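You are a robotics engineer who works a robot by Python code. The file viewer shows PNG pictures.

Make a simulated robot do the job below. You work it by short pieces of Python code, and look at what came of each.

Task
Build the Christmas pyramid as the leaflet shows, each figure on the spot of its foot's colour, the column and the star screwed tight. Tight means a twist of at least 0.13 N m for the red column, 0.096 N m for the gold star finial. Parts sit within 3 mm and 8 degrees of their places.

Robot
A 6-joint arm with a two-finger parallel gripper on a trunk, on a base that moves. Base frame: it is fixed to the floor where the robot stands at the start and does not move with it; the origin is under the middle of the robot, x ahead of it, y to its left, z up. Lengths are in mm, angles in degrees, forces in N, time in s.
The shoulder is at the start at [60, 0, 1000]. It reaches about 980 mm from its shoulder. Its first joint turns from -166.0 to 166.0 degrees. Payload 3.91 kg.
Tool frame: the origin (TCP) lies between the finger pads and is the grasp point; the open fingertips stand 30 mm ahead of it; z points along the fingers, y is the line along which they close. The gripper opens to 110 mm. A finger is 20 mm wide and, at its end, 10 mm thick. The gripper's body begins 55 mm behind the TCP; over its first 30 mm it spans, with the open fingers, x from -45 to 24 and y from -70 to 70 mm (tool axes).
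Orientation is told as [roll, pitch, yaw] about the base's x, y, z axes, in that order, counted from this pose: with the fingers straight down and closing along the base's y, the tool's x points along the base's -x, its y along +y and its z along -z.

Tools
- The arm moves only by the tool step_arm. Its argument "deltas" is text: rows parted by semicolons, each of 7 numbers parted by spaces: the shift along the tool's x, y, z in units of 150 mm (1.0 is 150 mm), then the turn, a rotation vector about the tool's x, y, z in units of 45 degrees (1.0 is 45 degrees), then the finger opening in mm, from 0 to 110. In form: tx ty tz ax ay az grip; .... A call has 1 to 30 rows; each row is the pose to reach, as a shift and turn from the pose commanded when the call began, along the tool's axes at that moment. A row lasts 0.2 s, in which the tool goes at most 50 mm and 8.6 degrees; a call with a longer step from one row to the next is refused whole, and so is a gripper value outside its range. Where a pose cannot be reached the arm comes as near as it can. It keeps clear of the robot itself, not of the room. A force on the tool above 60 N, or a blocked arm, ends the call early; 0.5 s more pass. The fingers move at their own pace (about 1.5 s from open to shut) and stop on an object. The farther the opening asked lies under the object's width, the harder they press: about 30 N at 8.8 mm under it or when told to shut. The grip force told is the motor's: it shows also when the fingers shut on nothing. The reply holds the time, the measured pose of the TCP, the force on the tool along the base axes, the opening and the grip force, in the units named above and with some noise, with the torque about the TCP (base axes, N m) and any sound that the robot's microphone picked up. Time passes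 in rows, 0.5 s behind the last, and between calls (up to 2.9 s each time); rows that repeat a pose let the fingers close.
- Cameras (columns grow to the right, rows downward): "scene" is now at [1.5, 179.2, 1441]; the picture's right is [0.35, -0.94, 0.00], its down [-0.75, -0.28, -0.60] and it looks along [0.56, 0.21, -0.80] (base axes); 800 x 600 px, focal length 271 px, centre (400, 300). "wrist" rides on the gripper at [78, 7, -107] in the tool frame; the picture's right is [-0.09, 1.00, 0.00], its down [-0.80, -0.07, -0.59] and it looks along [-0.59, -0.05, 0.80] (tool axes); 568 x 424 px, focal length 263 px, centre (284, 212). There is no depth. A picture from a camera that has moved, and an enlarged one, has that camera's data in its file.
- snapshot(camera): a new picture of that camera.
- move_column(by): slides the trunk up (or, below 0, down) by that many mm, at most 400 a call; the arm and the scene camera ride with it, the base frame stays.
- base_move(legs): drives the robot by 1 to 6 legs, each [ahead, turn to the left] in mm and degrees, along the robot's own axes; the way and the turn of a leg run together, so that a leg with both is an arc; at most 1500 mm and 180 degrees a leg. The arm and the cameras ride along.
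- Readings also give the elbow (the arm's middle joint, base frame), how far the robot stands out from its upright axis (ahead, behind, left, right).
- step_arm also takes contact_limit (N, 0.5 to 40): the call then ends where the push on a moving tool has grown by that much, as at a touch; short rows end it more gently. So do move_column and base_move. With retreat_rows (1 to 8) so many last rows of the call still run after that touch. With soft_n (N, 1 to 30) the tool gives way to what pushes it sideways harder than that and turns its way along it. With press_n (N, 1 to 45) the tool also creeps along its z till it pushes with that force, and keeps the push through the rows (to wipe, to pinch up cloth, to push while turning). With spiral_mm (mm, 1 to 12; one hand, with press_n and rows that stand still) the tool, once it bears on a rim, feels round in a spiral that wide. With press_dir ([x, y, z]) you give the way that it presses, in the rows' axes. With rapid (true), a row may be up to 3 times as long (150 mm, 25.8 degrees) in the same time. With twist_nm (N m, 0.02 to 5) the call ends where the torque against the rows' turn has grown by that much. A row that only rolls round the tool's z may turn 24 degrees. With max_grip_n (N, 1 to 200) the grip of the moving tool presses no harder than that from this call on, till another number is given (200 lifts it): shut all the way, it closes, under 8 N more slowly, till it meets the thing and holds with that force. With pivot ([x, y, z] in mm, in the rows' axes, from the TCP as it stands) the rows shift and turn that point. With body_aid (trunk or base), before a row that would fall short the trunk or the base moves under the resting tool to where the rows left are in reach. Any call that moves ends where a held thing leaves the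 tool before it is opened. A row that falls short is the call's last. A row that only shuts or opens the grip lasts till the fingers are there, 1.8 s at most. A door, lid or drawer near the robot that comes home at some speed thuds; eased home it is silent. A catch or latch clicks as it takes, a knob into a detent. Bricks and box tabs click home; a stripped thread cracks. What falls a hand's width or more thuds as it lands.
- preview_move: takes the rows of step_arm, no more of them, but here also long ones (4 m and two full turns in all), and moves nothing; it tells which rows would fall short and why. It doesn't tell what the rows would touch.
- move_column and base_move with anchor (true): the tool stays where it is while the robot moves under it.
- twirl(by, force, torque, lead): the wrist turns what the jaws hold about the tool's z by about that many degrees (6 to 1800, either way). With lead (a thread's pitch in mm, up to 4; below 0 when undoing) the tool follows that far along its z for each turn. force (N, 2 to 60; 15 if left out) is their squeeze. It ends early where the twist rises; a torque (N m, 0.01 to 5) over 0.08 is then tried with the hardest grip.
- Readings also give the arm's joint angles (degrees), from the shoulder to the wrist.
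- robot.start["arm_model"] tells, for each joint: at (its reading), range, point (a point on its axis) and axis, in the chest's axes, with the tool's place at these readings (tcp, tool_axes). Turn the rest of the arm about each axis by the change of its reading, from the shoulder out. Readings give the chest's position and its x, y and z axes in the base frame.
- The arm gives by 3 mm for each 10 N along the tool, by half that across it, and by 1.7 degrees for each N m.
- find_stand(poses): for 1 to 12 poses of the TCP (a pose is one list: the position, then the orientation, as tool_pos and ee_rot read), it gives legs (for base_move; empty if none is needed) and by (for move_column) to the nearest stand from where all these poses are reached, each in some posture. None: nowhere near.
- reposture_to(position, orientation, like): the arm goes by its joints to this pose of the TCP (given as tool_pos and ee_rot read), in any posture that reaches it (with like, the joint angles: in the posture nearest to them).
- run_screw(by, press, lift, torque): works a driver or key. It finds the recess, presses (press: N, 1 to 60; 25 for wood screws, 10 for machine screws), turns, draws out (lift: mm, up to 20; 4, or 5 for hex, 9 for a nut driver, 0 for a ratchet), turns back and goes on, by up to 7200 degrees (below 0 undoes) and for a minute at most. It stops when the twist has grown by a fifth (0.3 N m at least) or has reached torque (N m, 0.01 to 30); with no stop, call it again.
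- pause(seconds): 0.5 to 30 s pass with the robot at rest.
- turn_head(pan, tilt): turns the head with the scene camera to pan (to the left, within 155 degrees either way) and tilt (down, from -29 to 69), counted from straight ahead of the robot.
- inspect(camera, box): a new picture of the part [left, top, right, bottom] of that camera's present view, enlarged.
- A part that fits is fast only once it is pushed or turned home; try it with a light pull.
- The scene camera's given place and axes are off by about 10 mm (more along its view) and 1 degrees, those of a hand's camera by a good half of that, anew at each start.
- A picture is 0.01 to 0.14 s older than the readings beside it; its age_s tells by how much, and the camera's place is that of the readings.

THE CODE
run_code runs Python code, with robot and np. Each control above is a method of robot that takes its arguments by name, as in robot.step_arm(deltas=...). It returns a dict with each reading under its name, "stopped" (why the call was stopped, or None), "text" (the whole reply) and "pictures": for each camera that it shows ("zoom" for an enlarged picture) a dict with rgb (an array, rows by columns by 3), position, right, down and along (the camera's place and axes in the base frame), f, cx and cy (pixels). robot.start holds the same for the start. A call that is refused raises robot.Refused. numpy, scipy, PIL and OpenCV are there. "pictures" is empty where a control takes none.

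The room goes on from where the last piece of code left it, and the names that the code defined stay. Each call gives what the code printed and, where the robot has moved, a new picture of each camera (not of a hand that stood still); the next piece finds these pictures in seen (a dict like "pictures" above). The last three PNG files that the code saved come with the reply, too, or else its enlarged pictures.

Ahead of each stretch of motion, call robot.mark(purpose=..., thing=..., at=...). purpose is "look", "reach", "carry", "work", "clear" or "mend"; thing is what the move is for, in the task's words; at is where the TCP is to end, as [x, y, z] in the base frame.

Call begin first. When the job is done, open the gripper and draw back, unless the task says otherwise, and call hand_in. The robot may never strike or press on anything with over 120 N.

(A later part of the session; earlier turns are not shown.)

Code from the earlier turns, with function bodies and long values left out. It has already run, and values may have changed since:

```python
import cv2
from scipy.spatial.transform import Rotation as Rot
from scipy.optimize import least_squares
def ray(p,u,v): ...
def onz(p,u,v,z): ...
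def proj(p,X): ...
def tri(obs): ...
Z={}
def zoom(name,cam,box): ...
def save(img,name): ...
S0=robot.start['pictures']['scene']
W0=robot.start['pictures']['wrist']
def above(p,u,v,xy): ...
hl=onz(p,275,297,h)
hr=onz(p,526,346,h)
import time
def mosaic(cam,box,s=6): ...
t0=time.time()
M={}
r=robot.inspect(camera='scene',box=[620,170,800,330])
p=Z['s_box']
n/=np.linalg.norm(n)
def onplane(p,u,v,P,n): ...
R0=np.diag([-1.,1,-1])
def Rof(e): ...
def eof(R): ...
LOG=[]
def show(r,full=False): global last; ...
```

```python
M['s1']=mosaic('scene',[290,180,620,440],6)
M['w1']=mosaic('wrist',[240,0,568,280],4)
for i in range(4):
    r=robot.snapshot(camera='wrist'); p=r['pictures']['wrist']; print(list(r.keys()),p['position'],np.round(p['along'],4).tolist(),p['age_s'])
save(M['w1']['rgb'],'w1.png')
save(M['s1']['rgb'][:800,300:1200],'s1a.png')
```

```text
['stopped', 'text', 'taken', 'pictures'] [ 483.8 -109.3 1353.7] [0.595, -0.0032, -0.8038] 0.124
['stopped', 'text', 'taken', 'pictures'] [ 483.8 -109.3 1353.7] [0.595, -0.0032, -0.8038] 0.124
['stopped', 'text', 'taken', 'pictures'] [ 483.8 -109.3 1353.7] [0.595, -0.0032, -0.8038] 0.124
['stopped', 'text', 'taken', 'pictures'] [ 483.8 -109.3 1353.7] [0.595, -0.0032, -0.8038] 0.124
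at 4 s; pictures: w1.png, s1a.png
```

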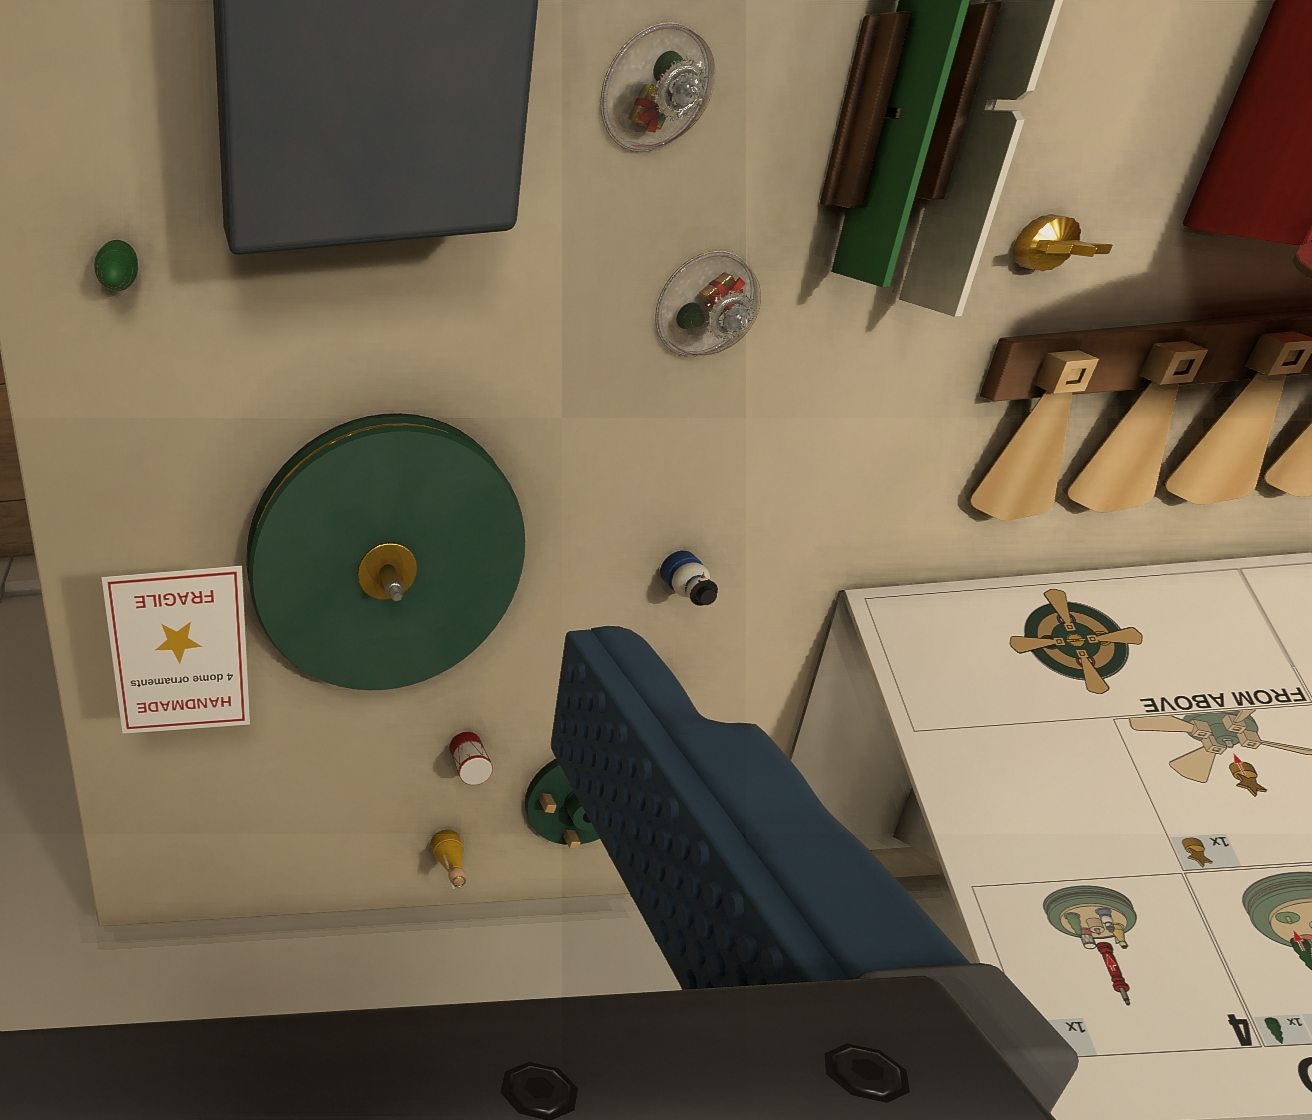

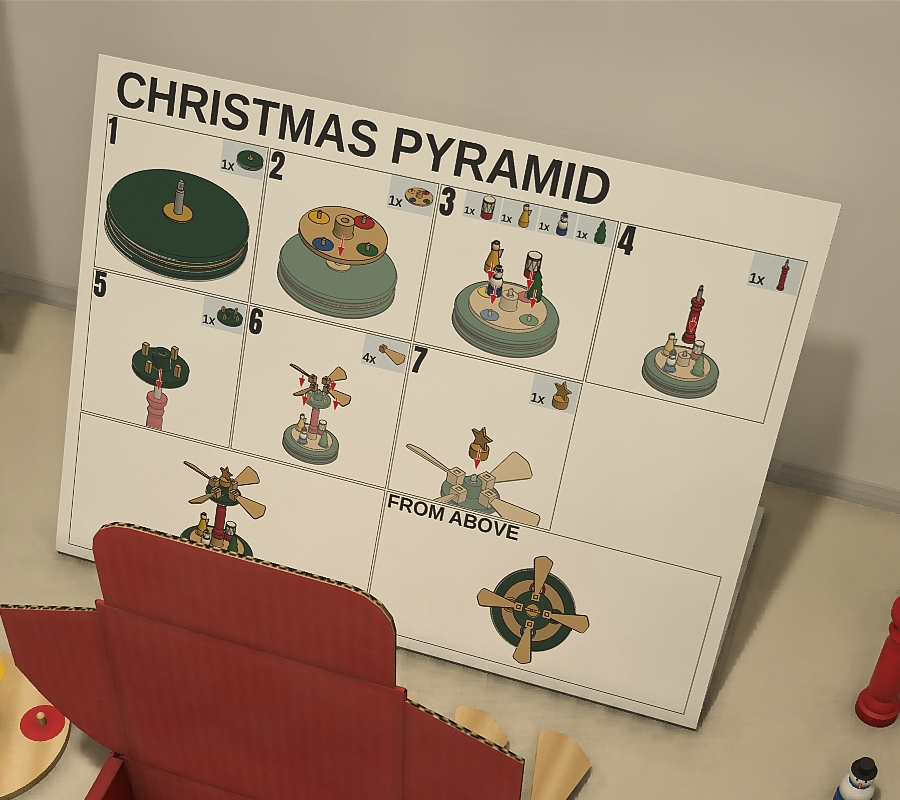

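```python
from scipy.spatial.transform import Slerp
def cur():
    return np.array(last['tool_pos'],float),Rof(last['ee_rot'])
def asR(e):
    e=np.asarray(e,float)
    if e.shape==(3,3): return e
    if e.shape==(): return Rof([0,0,float(e)])
    return Rof(e)
def plan(p0,Rs0,wps,vmax=46,wmax=8.0,blend=60,acc=3,minrows=2):
    # wps: (pos, orientation[, grip]) ; returns list of (pos,R,grip)
    P=[np.array(p0,float)]+[np.array(w[0],float) for w in wps]
    Rr=[Rs0]+[asR(w[1]) for w in wps]
    G=[GRIP]
    for w in wps: G.append(w[2] if len(w)>2 and w[2] is not None else G[-1])
    n=len(wps)
    sl=Slerp(np.arange(n+1),Rot.from_matrix(np.array(Rr)))
    L=[max(np.linalg.norm(P[i+1]-P[i]),1e-6) for i in range(n)]
    def lin(t):
        i=min(int(t),n-1);return P[i]+(P[i+1]-P[i])*(t-i)
    ts=np.linspace(0,n,200*n+1);pts=[]
    bl=blend if isinstance(blend,(list,tuple)) else [blend]*n
    for t in ts:
        q=lin(t);k=int(round(t))
        if 0<k<n:
            a=min(bl[k-1]/L[k-1],0.5);b=min(bl[k-1]/L[k],0.5)
            if k-a<t<k+b:
                u=0.5*(t-(k-a))/a if t<k else 0.5+0.5*(t-k)/b
                q=(1-u)**2*lin(k-a)+2*u*(1-u)*P[k]+u*u*lin(k+b)
        pts.append(q)
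    pts=np.array(pts);rots=sl(ts)
    dp=np.linalg.norm(np.diff(pts,axis=0),axis=1);da=np.degrees((rots[:-1].inv()*rots[1:]).magnitude())
    s=np.r_[0,np.cumsum(np.maximum(np.maximum(dp/vmax,da/wmax),1e-9))]
    N=minrows
    while True:
        v=np.array([min(1,(i+1)/acc,(N-i)/acc) for i in range(N)])
        if v.sum()>=s[-1]: break
        N+=1
    tt=np.interp(np.cumsum(v)/v.sum()*s[-1],s,ts)
    out=[]
    for t in tt:
        t=min(max(t,0),n)
        out.append((np.array([np.interp(t,ts,pts[:,j]) for j in range(3)]),sl([t]).as_matrix()[0],float(np.interp(t,np.arange(n+1),G))))
    return out
def rows(p0,Rs0,path):
    out=[];prev=np.zeros(3)
    for p,R,g in path:
        d=Rs0.T@(p-p0)/150; rv=Rot.from_matrix(Rs0.T@R).as_rotvec()
        a=np.linalg.norm(rv)
        if a>1e-6:
            alt=rv/a*(a-2*np.pi)
            if np.linalg.norm(alt-prev)<np.linalg.norm(rv-prev): rv=alt
        prev=rv
        out.append(' '.join('%.5f'%x for x in np.r_[d,np.degrees(rv)/45])+' %.1f'%g)
    return '; '.join(out)
GRIP=110
def go(wps,preview=False,full=False,hold=0,vmax=46,wmax=8.0,blend=60,acc=3,minrows=2,**kw):
    global GRIP
    p0,Rs=cur()
    path=plan(p0,Rs,wps,vmax,wmax,blend,acc,minrows); path+= [path[-1]]*hold
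    if preview:
        print(len(path),'rows',robot.preview_move(deltas=rows(p0,Rs,path[-30:] if len(path)>30 else path))['text']);return path
    assert len(path)<=30,len(path)
    r=robot.step_arm(deltas=rows(p0,Rs,path),**kw); GRIP=path[-1][2]
    show(r,full)
    if 'wrist' in r['pictures']: LOG[-1]['cam']={k:v for k,v in r['pictures']['wrist'].items() if k!='rgb'}
    return r
_=go([([585,500,1125],-85,60)],preview=True)
robot.mark(purpose='reach',thing='disc with the coloured spots',at=[529,616,855])
r=go([([585,500,1125],-85,60)],full=True)
print(r['pictures'].keys())
```

```text
16 rows every row is in reach
time_s: 8.0
tool_pos: [585.5, 498.9, 1125.2]
ee_rot: [0.1, 0.1, -85.1]
contact_force: [0.0, 0.1, -0.1]
torque: [0.03, -0.01, -0.01]
gripper_width: 60.0
grip_force: 0.0
joint angles: [-47.5, 35.0, 0.0, 75.7, 0.0, 69.2, 137.5]
elbow: [363.8, 214.4, 1424.9]
joints allow a turn about the tool's z of: [30.0, -310.0]
trunk travel left (down, up): [-545.0, 65.0]
robot x, y, heading: [145.6, 1.9, 4.8]
stands out: [535.0, 260.0, 560.0, 263.0]
chest position: [146.7, 3.0, 1119.7]
chest axes: [[0.9963, 0.086, 0.0], [-0.086, 0.9963, 0.0001], [0.0001, -0.0001, 1.0]]
head pan, tilt: [20.5, 53.0]
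dict_keys([])
at 8 s; pictures: scene, wrist
```

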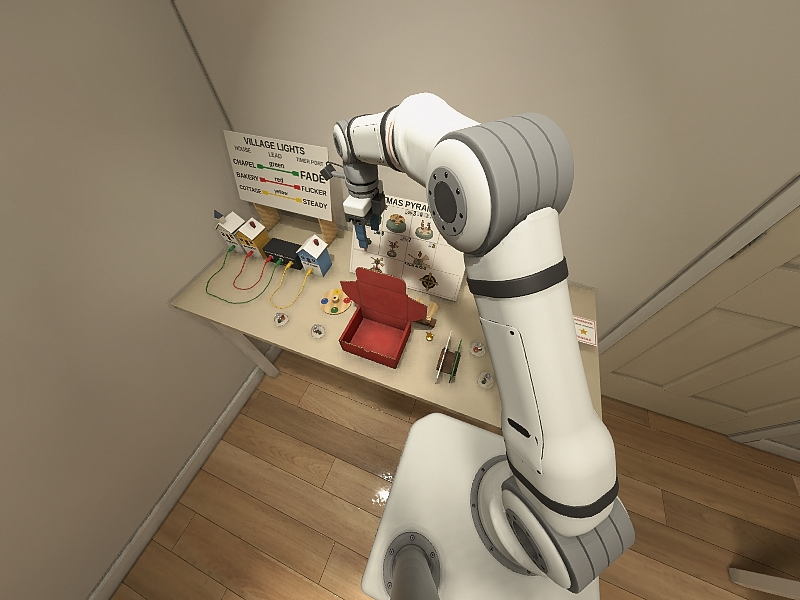

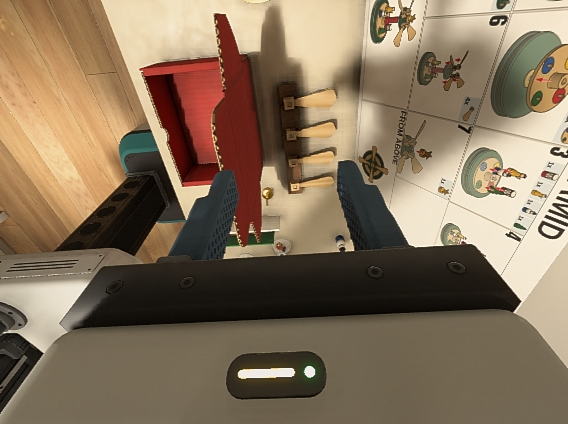

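```python
M['w2']=mosaic('wrist',[120,0,568,262],4)
print({k:v for k,v in M['w2'].items() if k!='rgb'})
save(M['w2']['rgb'][:,:1250],'w2.png')
z=zoom('s_arm2','scene',[300,95,460,265])
save(z['rgb'],'arm.png')
```

```text
{'position': array([ 585.5,  577.3, 1232.5]), 'right': array([ 1., -0.,  0.]), 'down': array([-0.  , -0.81,  0.59]), 'along': array([-0.  , -0.59, -0.81]), 'f': 1050.8, 'cx': 656.0, 'cy': 848.0}
at 8 s; pictures: w2.png, arm.png
```

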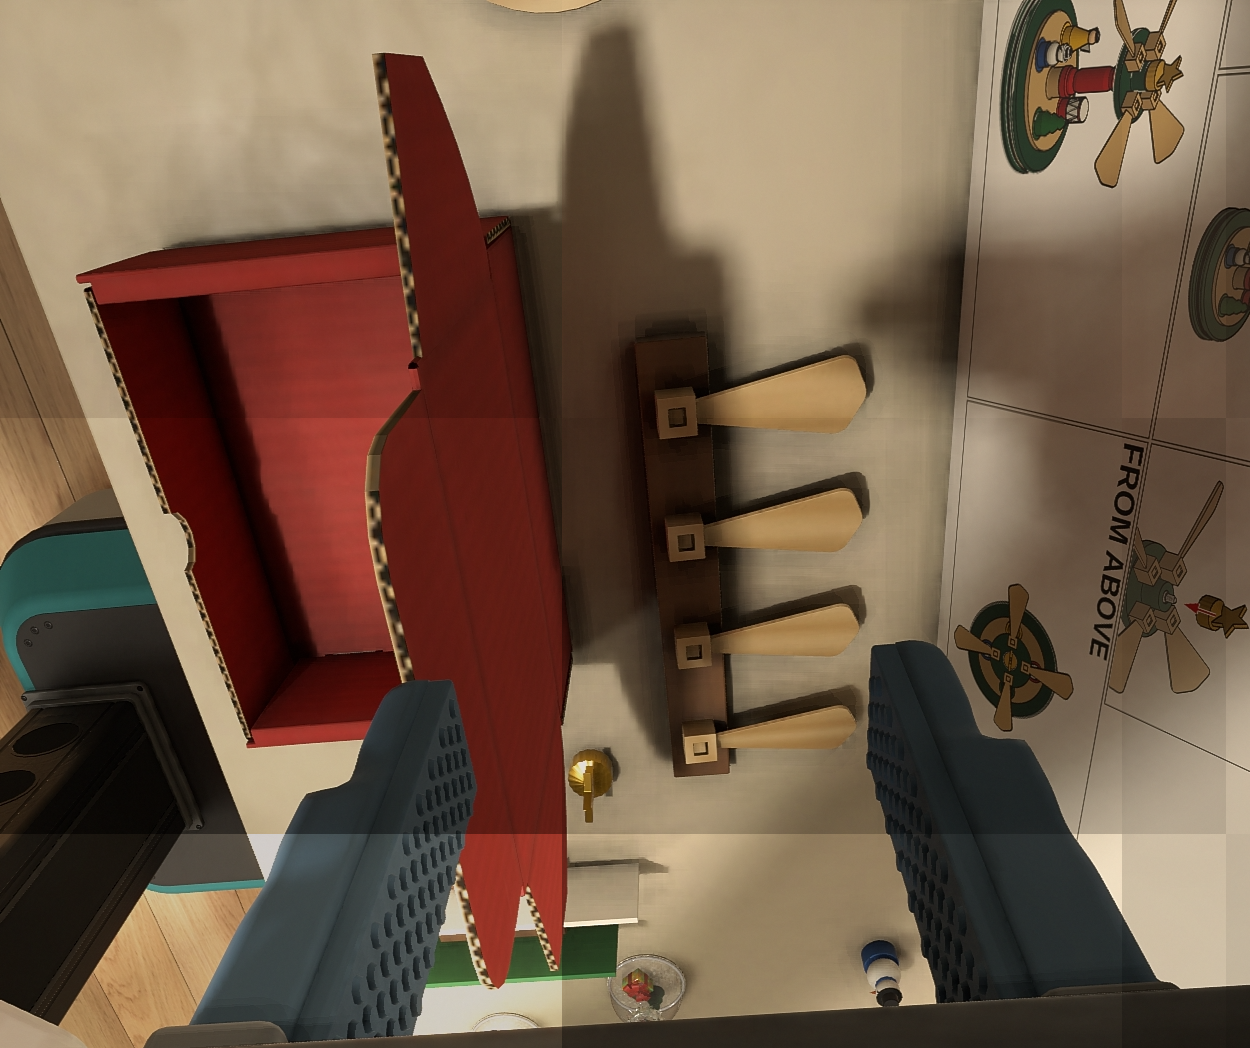

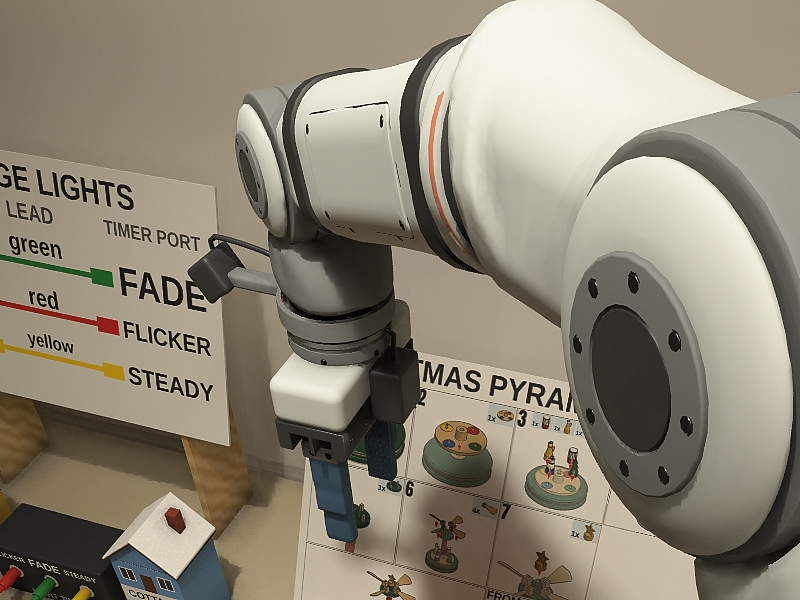

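```python
def sheet(items,name,half=30,k=3,cols=7):
    tiles=[]
    for lab,p,u,v in items:
        Mx=np.array([[k,0,(half-u)*k+0.5*k-0.5],[0,k,(half-v)*k+0.5*k-0.5]])
        t=cv2.warpAffine(p['rgb'],Mx,(2*half*k,2*half*k),flags=cv2.INTER_CUBIC).copy()
        c=half*k
        for a,b in (((c-14,c),(c-4,c)),((c+4,c),(c+14,c)),((c,c-14),(c,c-4)),((c,c+4),(c,c+14))): cv2.line(t,a,b,(0,255,255),1)
        cv2.putText(t,lab,(2,12),cv2.FONT_HERSHEY_SIMPLEX,0.42,(255,0,255),1,cv2.LINE_AA)
        tiles.append(t)
    while len(tiles)%cols: tiles.append(np.zeros_like(tiles[0]))
    save(np.vstack([np.hstack(tiles[i:i+cols]) for i in range(0,len(tiles),cols)]),name)
OB={
'b1':{'w0':(1263,506),'w1':(1076,376),'w2':(700,748)},
'b2':{'w1':(1183,367),'w2':(694,652)},
'b3':{'w1':(1293,357),'w2':(686,542)},
'rk1':{'w0':(1172,521),'w1':(993,401),'w2':(730,773)},
'rk2':{'w0':(1175,459),'w1':(1000,338),'w2':(674,776)},
'wc':{'w0':(1139,485),'w1':(959,316),'w2':(638,922)},
'hat':{'w1':(704,593),'w2':(889,1000)},
'lf':{'w0':(1270,736),'w1':(1075,640),'w2':(1011,661)},
'pin':{'w0':(545,755),'w1':(396,595)},
'wash':{'w0':(530.5,715),'w1':(387.5,571.5)},
'c1':{'w0':(248,772),'w1':(102,577)},
'c2':{'w0':(389,755),'w1':(242,566)},
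'lfc':{'w0':(1034,695),'w1':(865,599)},
'gc':{'w0':(1058,467),'w1':(887,288),'w2':(616,974)},
}
X={}
for n,o in OB.items():
    X[n],e=tri([(M[k],*uv) for k,uv in o.items()]);print(n,X[n],e)
save(M['s0']['rgb'][300:1300,900:2200],'a.png')
save(M['s1']['rgb'][450:1450,600:1900],'b.png')
```

```text
b1 [604.7  324.23 809.41] [0.34, 0.45, 0.49]
b2 [600.96 373.41 810.08] [0.51, 0.51]
b3 [596.7  422.95 810.54] [0.59, 0.59]
rk1 [619.8  301.06 794.18] [0.83, 0.37, 1.18]
rk2 [591.63 295.41 786.88] [2.12, 0.72, 2.09]
wc [574.01 239.49 834.14] [1.08, 0.6, 1.47]
hat [710.26 171.6  820.83] [0.57, 0.57]
lf [734.7  377.15 827.15] [0.49, 0.35, 0.44]
pin [702.97   2.75 838.  ] [0.56, 0.56]
wash [702.71   3.3  806.92] [0.59, 0.59]
c1 [ 686.39 -148.07  853.39] [0.67, 0.67]
c2 [680.78 -78.72 854.  ] [0.74, 0.74]
lfc [725.33 277.61 793.24] [0.28, 0.28]
gc [562.59 203.21 832.96] [1.02, 0.76, 1.0]
at 8 s; pictures: a.png, b.png
```

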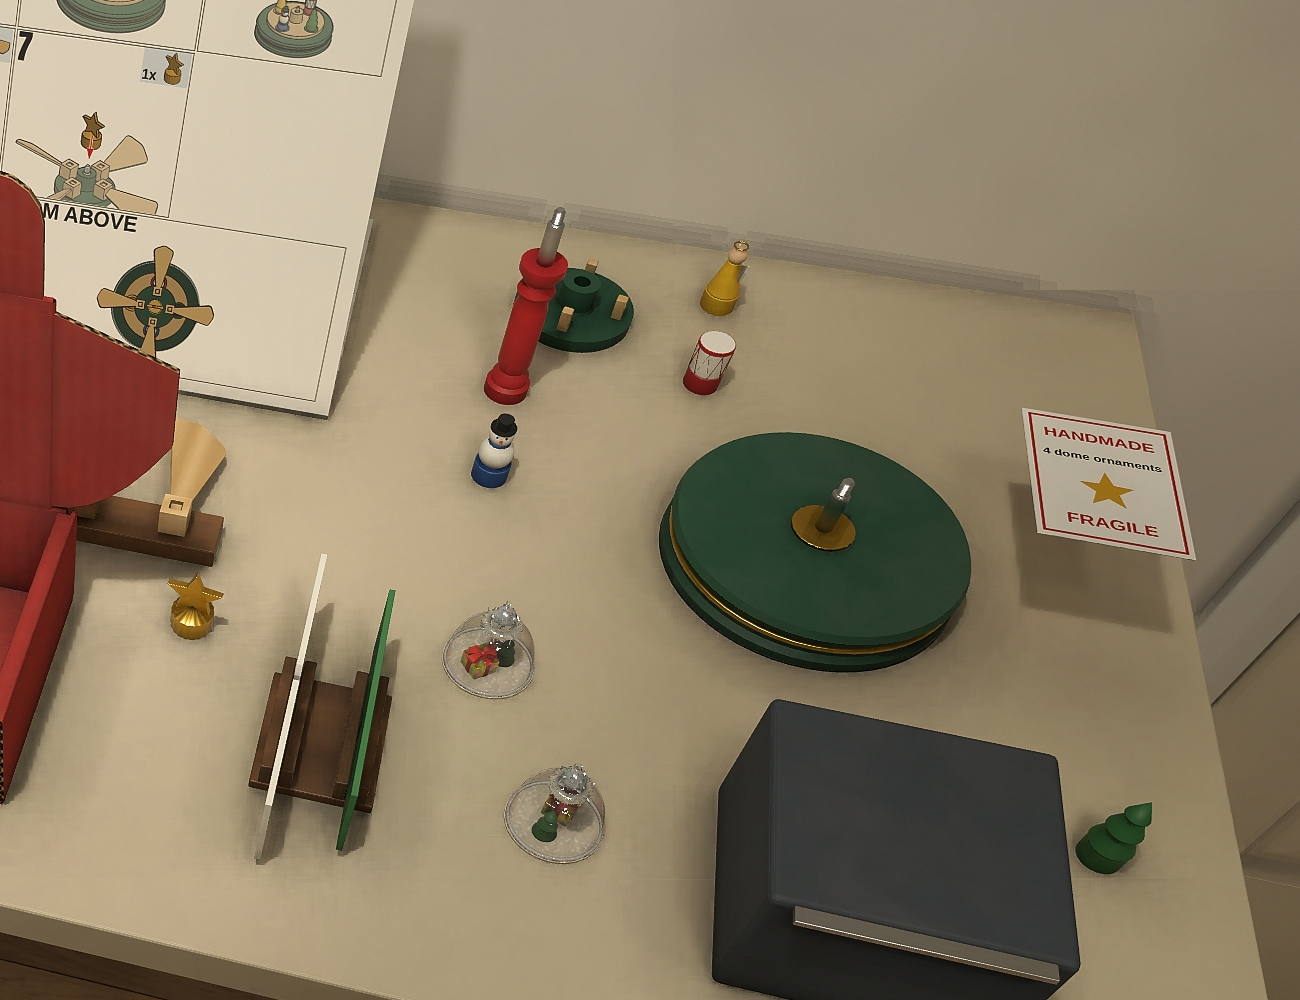

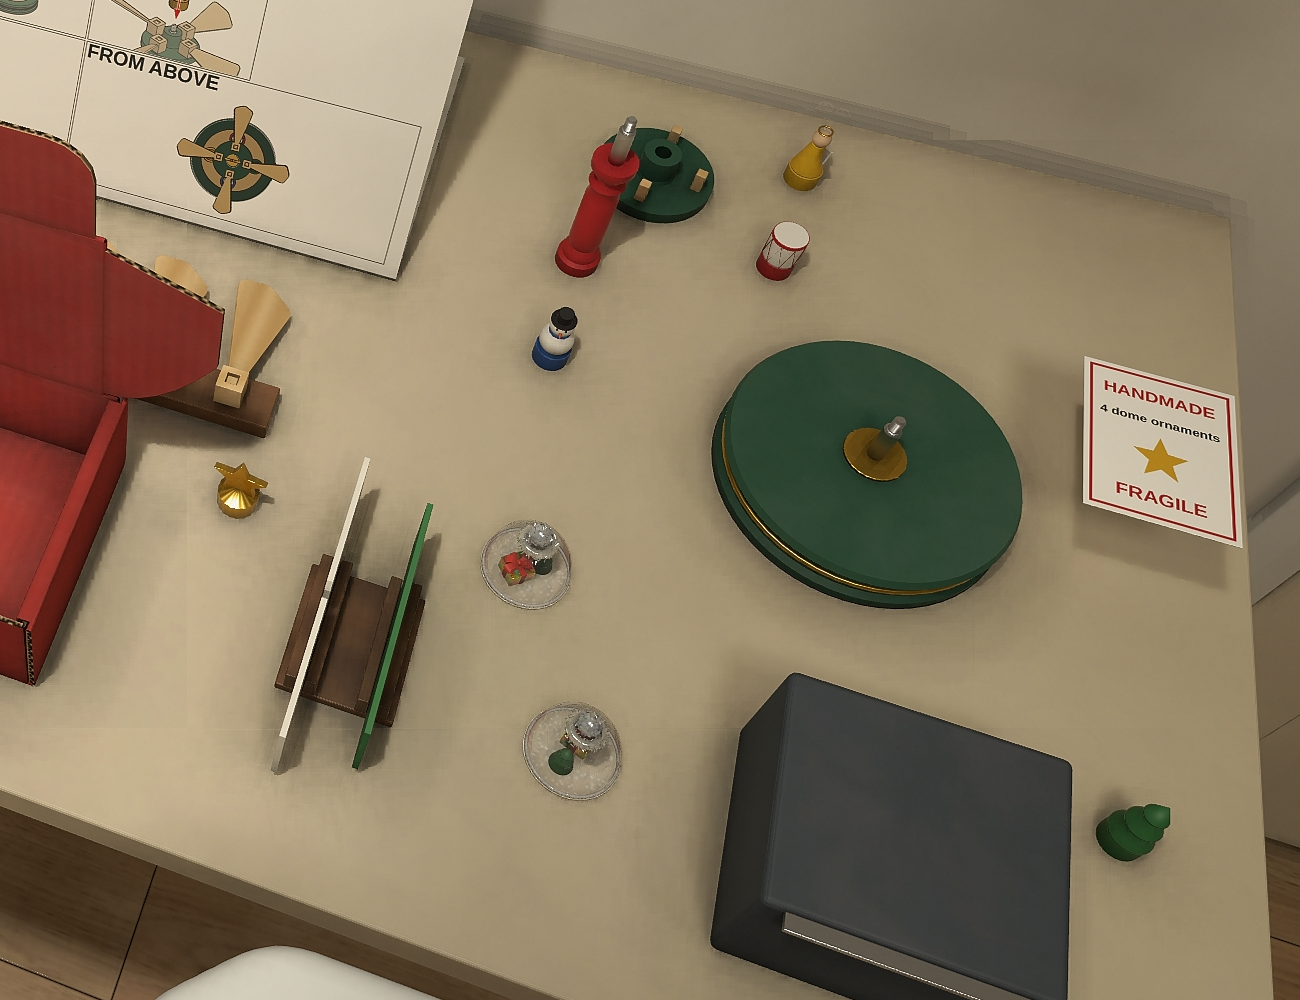

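```python
s0=dict(b1=(177,506),rk1=(224,517),rk2=(214,549),wc=(324,555),gc=(392,591),hat=(506,419),lf=(155,305),pin=(848,482),wash=(823.5,527),c1=(1195,558),c2=(1038,532),lfc=(316,401),drum=(717,343),hubh=(582,281),colp=(560,211),tip=(1151,803),ahead=(738,256),c3=(1171,431),c4=(1022,409))
s1=dict(b1=(232,378),rk1=(281,388),rk2=(266,426),wc=(367,458),gc=(430,504),hat=(566,313),lf=(232,160),pin=(899,421),wash=(875.5,454),c1=(1242,546),c2=(1083,502),lfc=(385,264),drum=(791,235),hubh=(663,152),colp=(631,121),tip=(1170,806),ahead=(823,139),c3=(1235,395),c4=(1085,357))
for n,(u,v) in s0.items(): OB.setdefault(n,{})['s0']=(u+900,v+300)
for n,(u,v) in s1.items(): OB.setdefault(n,{})['s1']=(u+600,v+450)
OB['drum']['w1']=(475,769);OB['ahead']['w1']=(457,877);OB['c3']['w1']=(123,733);OB['c4']['w1']=(249,724);OB['tip']['w0']=(248,513)
del OB['rk2']
CAL={'w':np.zeros(6),'s':np.zeros(6)};VD={}
def fix(p,kind,cal=None,vd=None):
    c=(CAL if cal is None else cal)[kind]
    B=np.array([p['right'],p['down'],p['along']],float).T
    U,_,Vt=np.linalg.svd(B);B=U@Vt
    pos=np.array(p['position'],float)+B@c[:3];B=B@Rot.from_rotvec(np.radians(c[3:])).as_matrix()
    if vd is not None:
        pos=pos+vd[:3];B=Rot.from_rotvec(np.radians(vd[3:])).as_matrix()@B
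    q=dict(p);q.update(position=pos,right=B[:,0],down=B[:,1],along=B[:,2]);return q
def C(k): return fix(M[k],k[0],vd=VD.get(k))
EXTRA=[]
def ba(sp=0.6,sr=0.1,spx=0.3,verbose=True):
    global CAL,VD,X
    names=[n for n in OB if len(OB[n])>=2];views=sorted({k for n in names for k in OB[n]})
    x0=np.r_[CAL['w'],CAL['s'],np.zeros(6*len(views)),np.ravel([tri([(C(k),*uv) for k,uv in OB[n].items()])[0] for n in names])]
    def un(x):
        return {'w':x[:6],'s':x[6:12]},{k:x[12+6*i:18+6*i] for i,k in enumerate(views)},dict(zip(names,x[12+6*len(views):].reshape(-1,3)))
    def res(x,det=False):
        cal,vd,Xs=un(x);cs={k:fix(M[k],k[0],cal,vd[k]) for k in views};o=[];D={}
        for n in names:
            for k,uv in OB[n].items():
                sc=M[k]['f']/(262.7 if k[0]=='w' else 271.4)
                e=(proj(cs[k],Xs[n])-uv)/sc;o.append(e/spx);D[n,k]=e*sc
        if det: return D
        o+=[cal['w']/[4,4,6,.6,.6,.6],cal['s']/[8,8,14,1,1,1]]+[vd[k]/([sp]*3+[sr]*3) for k in views]
        for f in EXTRA: o.append(f(cal,cs,Xs))
        return np.concatenate(o)
    s=least_squares(res,x0,loss='soft_l1',f_scale=2,x_scale='jac');CAL,VD,X=un(s.x)
    sd=np.sqrt(np.diag(np.linalg.inv(s.jac.T@s.jac)))
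    print('w',CAL['w'],'+-',sd[:6]);print('s',CAL['s'],'+-',sd[6:12]);print('cost',s.cost,len(s.fun)-len(s.x))
    if verbose:
        for k in views:print(k,VD[k])
        D=res(s.x,True);_,_,SD=un(sd)
        for n in names:print(n,X[n],'+-',SD[n],{k:np.round(D[n,k],1).tolist() for k in OB[n] if np.abs(D[n,k]).max()>1.5})
ba()
save(np.hstack([M['s0']['rgb'][450:1000,250:850],M['s1']['rgb'][450:1000,0:600]]),'a.png')
```

```text
w [-2.69  0.05 -0.47  0.15 -0.09 -0.24] +- [3.05 3.3  4.66 0.25 0.27 0.26]
s [-3.63 -0.58  4.54 -0.51 -0.98  0.54] +- [4.92 4.42 6.02 0.27 0.3  0.27]
cost 17.68967694601357 84
s0 [0.02 0.04 0.03 0.   0.   0.  ]
s1 [-0.01 -0.02 -0.04  0.01  0.01 -0.  ]
w0 [ 0.07  0.12 -0.14 -0.03  0.    0.03]
w1 [-0.04 -0.16  0.07  0.    0.02 -0.  ]
w2 [-0.03  0.02  0.07 -0.02 -0.02 -0.02]
b1 [602.16 322.49 804.91] +- [1.86 1.9  5.42] {}
b2 [598.03 372.11 804.83] +- [2.   2.01 5.49] {}
b3 [593.64 422.11 805.03] +- [2.14 2.13 5.58] {}
rk1 [617.29 299.19 789.7 ] +- [1.77 1.83 5.48] {}
wc [571.36 237.46 830.14] +- [1.84 1.85 5.27] {}
hat [708.98 169.46 817.13] +- [1.39 1.41 5.57] {'w1': [1.1, 1.6], 's0': [-0.3, 4.9], 's1': [-0.0, 3.7]}
lf [733.13 376.3  822.14] +- [1.62 1.68 5.64] {'s0': [0.2, 1.8]}
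pin [701.5   -0.48 836.14] +- [1.81 1.56 5.59] {'s0': [0.0, 1.5]}
wash [700.81  -0.25 804.96] +- [1.81 1.61 5.65] {}
c1 [ 685.11 -151.55  852.56] +- [2.37 1.97 5.75] {}
c2 [679.12 -82.3  852.68] +- [2.09 1.76 5.6 ] {}
lfc [722.67 274.39 790.3 ] +- [1.64 1.72 5.72] {}
gc [560.01 200.77 829.19] +- [1.86 1.85 5.27] {}
drum [825.68  67.7  807.74] +- [1.93 1.41 6.  ] {}
hubh [862.47 148.58 803.24] +- [7.11 1.52 8.6 ] {}
colp [779.28 173.86 904.23] +- [5.65 1.31 7.23] {}
tip [ 556.36 -143.06  822.61] +- [2.7  2.23 5.83] {}
ahead [902.03  66.36 814.79] +- [2.49 1.45 6.26] {'s0': [-0.1, -1.8], 's1': [-0.8, -1.8], 'w1': [-0.9, -1.6]}
c3 [ 773.67 -144.01  853.37] +- [2.57 1.95 6.14] {}
c4 [768.93 -75.26 851.28] +- [2.22 1.69 5.94] {}
at 8 s; pictures: a.png
```

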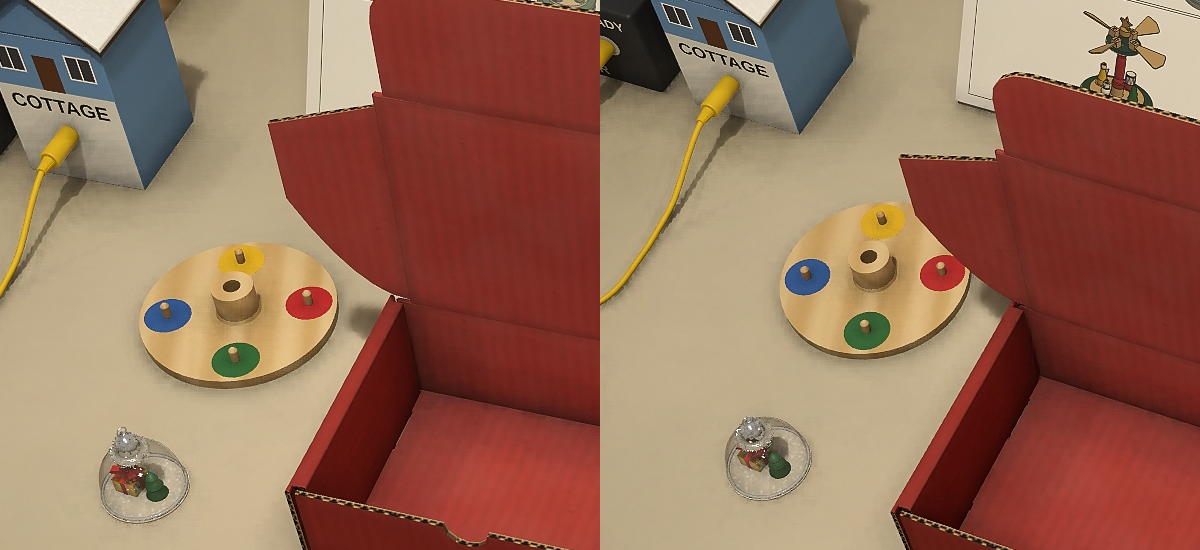

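```python
del OB['hat']['w2']
for n,a,b,c in [('dh',(232,286),(868.5,257),None),('wing',(270,122),(900,156),(380,55)),('wing2',(285,196),(915,214),(423,57)),('lidc',(375,94),(998,151),(412,368)),('boxc',(287,492),(892,513),(78,276))]:
    OB[n]={'s0':(a[0]+250,a[1]+450),'s1':(b[0]-600,b[1]+450)}
    if c: OB[n]['w2']=c
ba(verbose=False)
for n in ('dh','wing','wing2','lidc','boxc','b1','wash'):print(n,X[n])
# camera in tool frame from readings
def camtool(p,l):
    R=Rof(l['ee_rot']);return R.T@(np.array(p['position'])-l['tool_pos']),R.T@np.array([p['right'],p['down'],p['along']]).T
for p,l in ((M['w0'],robot.start),(M['w1'],LOG[1]),(M['w2'],LOG[2])):
    t,B=camtool(p,l);print(t,np.round(B.T,4).tolist())
f=mosaic('wrist',[190,145,390,225],6);save(f['rgb'],'f.png');M['wf60']=f
```

```text
w [-2.36  1.12  0.7   0.3  -0.12 -0.33] +- [2.78 3.27 4.54 0.24 0.21 0.24]
s [-7.15 -0.37  7.41 -0.55 -0.73  0.48] +- [4.73 4.15 5.79 0.24 0.27 0.25]
cost 19.61875628645585 95
dh [543.19 649.86 801.92]
wing [522.02 581.13 948.11]
wing2 [522.79 581.68 902.3 ]
lidc [526.37 523.77 975.26]
boxc [392.33 525.29 845.75]
b1 [602.15 322.34 803.66]
wash [700.99  -0.38 804.15]
[  76.7     7.82 -105.81] [[-0.0915, 0.9959, -0.0013], [-0.7995, -0.0743, -0.5961], [-0.5937, -0.0535, 0.8029]]
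[  75.71    6.51 -106.21] [[-0.0896, 0.996, -0.0008], [-0.8006, -0.0725, -0.5949], [-0.5926, -0.0526, 0.8039]]
[  78.3     6.88 -107.15] [[-0.0891, 0.996, 0.0014], [-0.8014, -0.0708, -0.594], [-0.5916, -0.0541, 0.8045]]
at 8 s; pictures: f.png
```

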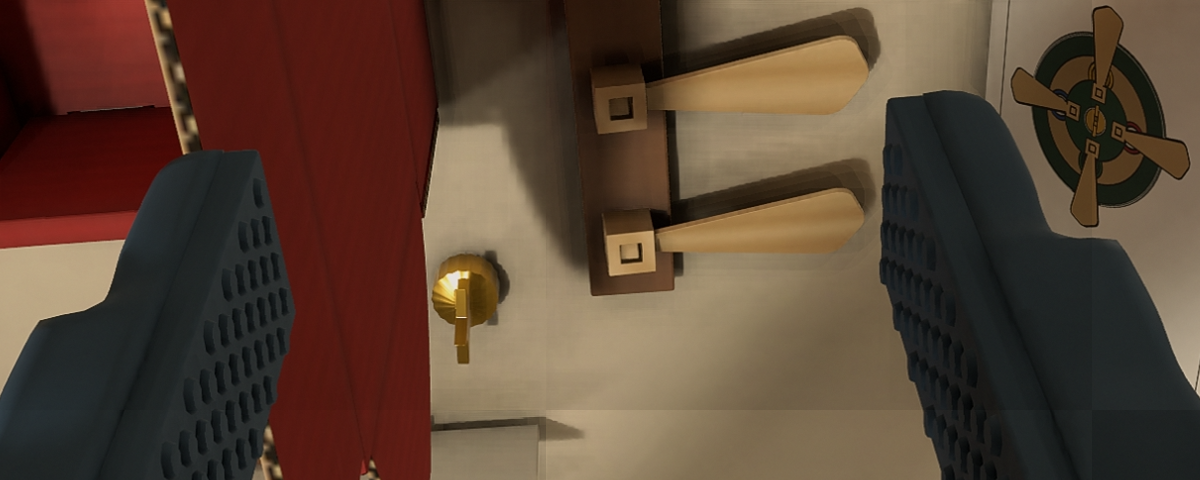

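```python
TC=np.array([78,7,-107.]);BC=np.array([[-0.0900,0.9959,0.0],[-0.8005,-0.0723,-0.595],[-0.5926,-0.0535,0.8037]]).T
def intool(p):
    q=dict(p);q.update(position=TC,right=BC[:,0],down=BC[:,1],along=BC[:,2]);return fix(q,'w')
q=intool(M['wf60'])
for uv in [(259,151),(294,310),(887,98),(880,275)]:print(onz(q,*uv,30))
q=intool(M['w0'])
for uv in [(587,431),(571,545)]:print(onz(q,*uv,30))
q=intool(W0)
for uv in [(192.5,173),(200,197)]:print(onz(q,*uv,30))
print(q['position'])
```

```text
[  9.35 -31.63  30.  ]
[ -8.97 -31.68  30.  ]
[ 9.85 28.6  30.  ]
[-9.76 28.55 30.  ]
[ 9.98 53.04 30.  ]
[-8.57 53.08 30.  ]
[  9.54 -55.71  30.  ]
[ -7.2  -55.93  30.  ]
[  76.91    4.53 -107.1 ]
at 8 s; pictures: none, as the robot has not moved
```

```python
FING=[(M['wf60'],(259,151),(294,310),-30.0),(M['wf60'],(887,98),(880,275),30.0),(M['w0'],(587,431),(571,545),55.05)]
def fres(cal,cs,Xs):
    o=[]
    for p,a,b,y in FING:
        q=dict(p);q.update(position=TC,right=BC[:,0],down=BC[:,1],along=BC[:,2]);q=fix(q,'w',cal)
        A=onz(q,*a,30);B=onz(q,*b,30)
        o+=[(A[1]-y)/0.6,(B[1]-y)/0.6,(A[0]+B[0])/2/0.7]
    return np.array(o)
EXTRA[:]=[fres]
ba(verbose=False)
for n in ('dh','wing','b1','wash'):print(n,X[n])
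a=mosaic('wrist',[362,0,428,55],6)['rgb']; b=mosaic('wrist',[455,140,535,210],6)['rgb']; c=mosaic('wrist',[350,140,395,190],6)['rgb']
im=np.zeros((500,1200,3),np.uint8)
for t,x in ((a,0),(b,340),(c,800)):
    t=np.rot90(t);im[:t.shape[0],x:x+t.shape[1]]=t
save(cv2.resize(im,None,fx=1.4,fy=1.4,interpolation=cv2.INTER_CUBIC),'l.png')
```

```text
w [-0.49  1.19  0.35  0.27 -0.22 -0.23] +- [0.5  0.68 1.09 0.22 0.13 0.18]
s [-8.06 -1.56  8.78 -0.52 -0.66  0.57] +- [3.85 3.07 2.35 0.24 0.25 0.21]
cost 20.45835814495996 104
dh [545.08 649.88 802.97]
wing [523.84 581.32 948.8 ]
b1 [603.14 322.7  804.8 ]
wash [701.06   0.35 805.32]
at 8 s; pictures: l.png
```

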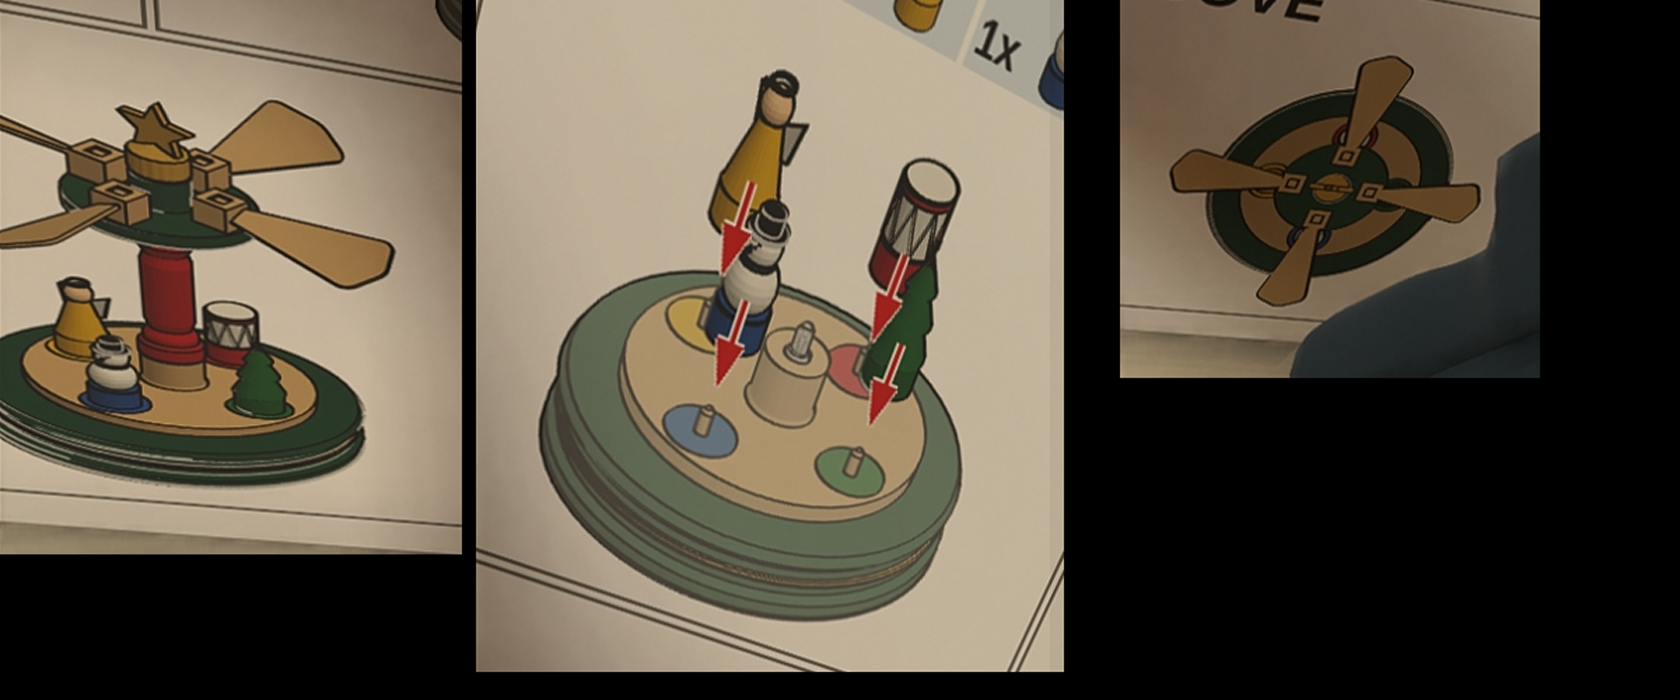

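```python
AM=robot.start['arm_model']
def fk(q,chest=None):
    cp=np.array(last['chest position']);CA=np.array(last['chest axes']).T
    T=np.eye(4);pts=[];axs=[]
    for i in range(7):
        a=np.array(AM['axis'][i]);p=np.array(AM['point'][i])
        pts.append(cp+CA@(T[:3,:3]@p+T[:3,3]));axs.append(CA@T[:3,:3]@a)
        if np.linalg.norm(a)>0:
            R=Rot.from_rotvec(a/np.linalg.norm(a)*np.radians(q[i]-AM['at'][i])).as_matrix()
            S=np.eye(4);S[:3,:3]=R;S[:3,3]=p-R@p;T=T@S
    return cp+CA@(T[:3,:3]@np.array(AM['tcp'])+T[:3,3]),CA@T[:3,:3]@np.array(AM['tool_axes']).T,pts,axs
def ik(p,R,q0=None):
    q0=np.array(last['joint angles'] if q0 is None else q0,float)
    def f(q):
        a,B,_,_=fk(q);return np.r_[a-p,200*Rot.from_matrix(B@R.T).as_rotvec(),q[2]]
    return least_squares(f,q0).x
t,Rt,pts,axs=fk(last['joint angles']);print(t,pts[5],pts[3])
pa=fix(Z['s_arm2'],'s')
def dline(p,uv,P,a):
    o,d=ray(p,*uv);n=np.cross(d,a);n/=np.linalg.norm(n);s=np.linalg.lstsq(np.c_[d,-a],P-o,rcond=None)[0];return round(abs((P-o)@n),1),round(s[1],1)
for uv in [(335,68),(345,240),(400,60),(400,245),(455,37),(470,272),(520,0),(520,298)]:print('fore',uv,dline(pa,uv,pts[5],axs[4]))
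for uv in [(268,250),(394,260),(278,315),(397,310),(290,350),(392,345),(420,380)]:print('hand',uv,dline(pa,uv,pts[5],axs[6]))
print('side cap',dline(pa,(250,172),pts[5],axs[5]),dline(pa,(247,93),pts[5],axs[5]),dline(pa,(290,243),pts[5],axs[5]))
c=C('w2');print(onplane(c,375,490,X['lidc'],np.array([.996,.087,0])))
o=[(C('s1'),1010-600,72+450),(C('w2'),375,480)];print(tri(o))
```

```text
[ 584.68  499.65 1125.51] [ 584.42  499.43 1330.51] [ 365.3   214.49 1425.9 ]
fore (335, 68) (np.float64(32.6), np.float64(-67.0))
fore (345, 240) (np.float64(38.0), np.float64(-65.5))
fore (400, 60) (np.float64(29.8), np.float64(-144.4))
fore (400, 245) (np.float64(36.0), np.float64(-137.4))
fore (455, 37) (np.float64(32.4), np.float64(-199.1))
fore (470, 272) (np.float64(40.8), np.float64(-212.9))
fore (520, 0) (np.float64(37.1), np.float64(-250.9))
fore (520, 298) (np.float64(45.4), np.float64(-257.1))
hand (268, 250) (np.float64(32.5), np.float64(47.5))
hand (394, 260) (np.float64(37.5), np.float64(59.6))
hand (278, 315) (np.float64(33.7), np.float64(86.1))
hand (397, 310) (np.float64(36.9), np.float64(90.1))
hand (290, 350) (np.float64(30.5), np.float64(109.5))
hand (392, 345) (np.float64(32.0), np.float64(113.0))
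hand (420, 380) (np.float64(47.9), np.float64(138.0))
side cap (np.float64(2.1), np.float64(35.6)) (np.float64(30.8), np.float64(26.6)) (np.float64(37.8), np.float64(25.5))
[ 529.05  512.43 1027.02]
(array([ 531.76,  513.36, 1029.99]), [2.46, 2.46])
at 8 s; pictures: none, as the robot has not moved
```

```python
def lidclear(p,R):
    q=ik(np.array(p,float),R);_,_,pts,axs=fk(q)
    L0=np.array([526.5,523.8,0]);e=np.array([0.087,-0.996,0])
    best=1e9
    for s in np.arange(0,260,5):
        P=pts[5]-axs[4]*s;a=(P-L0)@e
        for (a0,a1,zt_) in ((0,155,1031),(-58,213,950)):
            Q=L0+e*np.clip(a,a0,a1);Q[2]=min(P[2],zt_);best=min(best,np.linalg.norm(P-Q))
    return q.round(1),round(best,1)
print(lidclear([545,650,817],asR(-107)))
print(lidclear([590,472,822],asR(185)),lidclear([603,323,822],asR(185)))
wp=[([548,650,1030],-100,50),([545,650,862],-107,46)]
_=go(wp,preview=True)
r=go(wp)
```

```text
(array([-57.3,  74.2,  -0. ,  48.9,  -0. ,  56.9, 169.2]), np.float64(72.1))
(array([-45.5,  57. ,  -0. ,  87.4,  -0. ,  35.6, 225.4]), np.float64(50.8)) (array([-33.5,  49.2,   0. , 107.9,  -0. ,  23. , 213.5]), np.float64(77.5))
10 rows every row is in reach
t 10.6 pos [546.4, 648.2, 863.1] rot [-0.1, -0.3, -107.1] F [1.1, -0.5, -0.2] T [0.05, 0.0, 0.01] w 46.5 gf 0.1 stopped None
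at 11 s; pictures: scene, wrist
```

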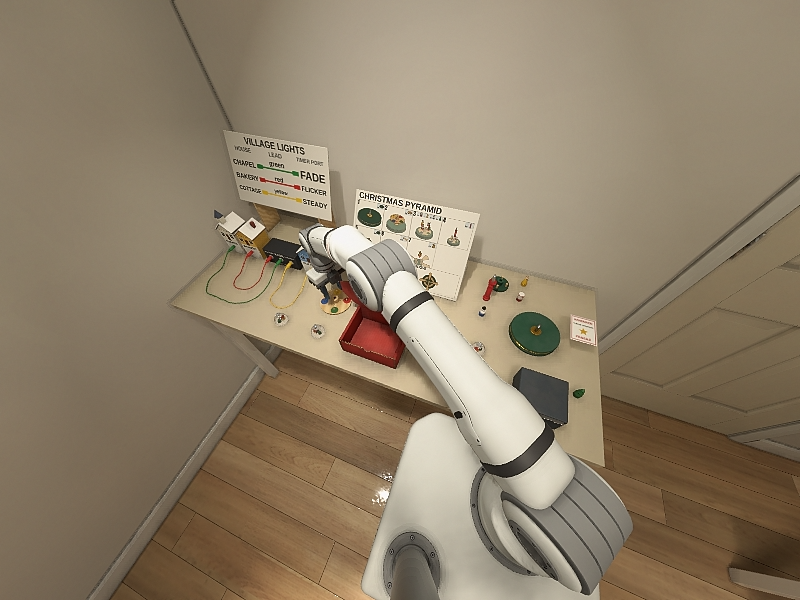

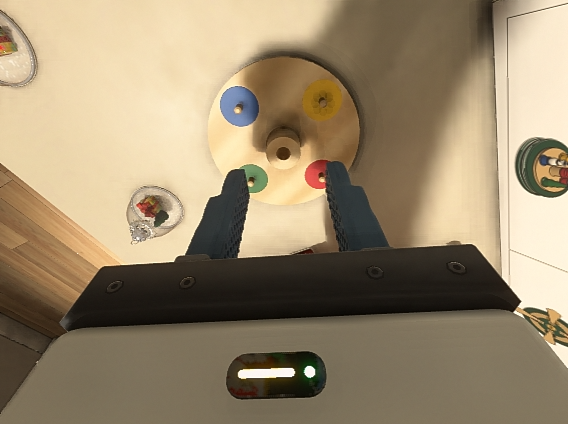

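```python
M['w3']=mosaic('wrist',[195,45,375,225],6);save(M['w3']['rgb'],'a.png')
print(camtool(M['w3'],last)[0],last['joint angles'])
z=zoom('s3','scene',[295,225,395,325]);M['s3']=z;save(z['rgb'],'b.png')
```

```text
[  78.15    6.04 -107.22] [-57.2, 69.6, 0.0, 50.8, -0.1, 59.9, 169.3]
at 11 s; pictures: a.png, b.png
```

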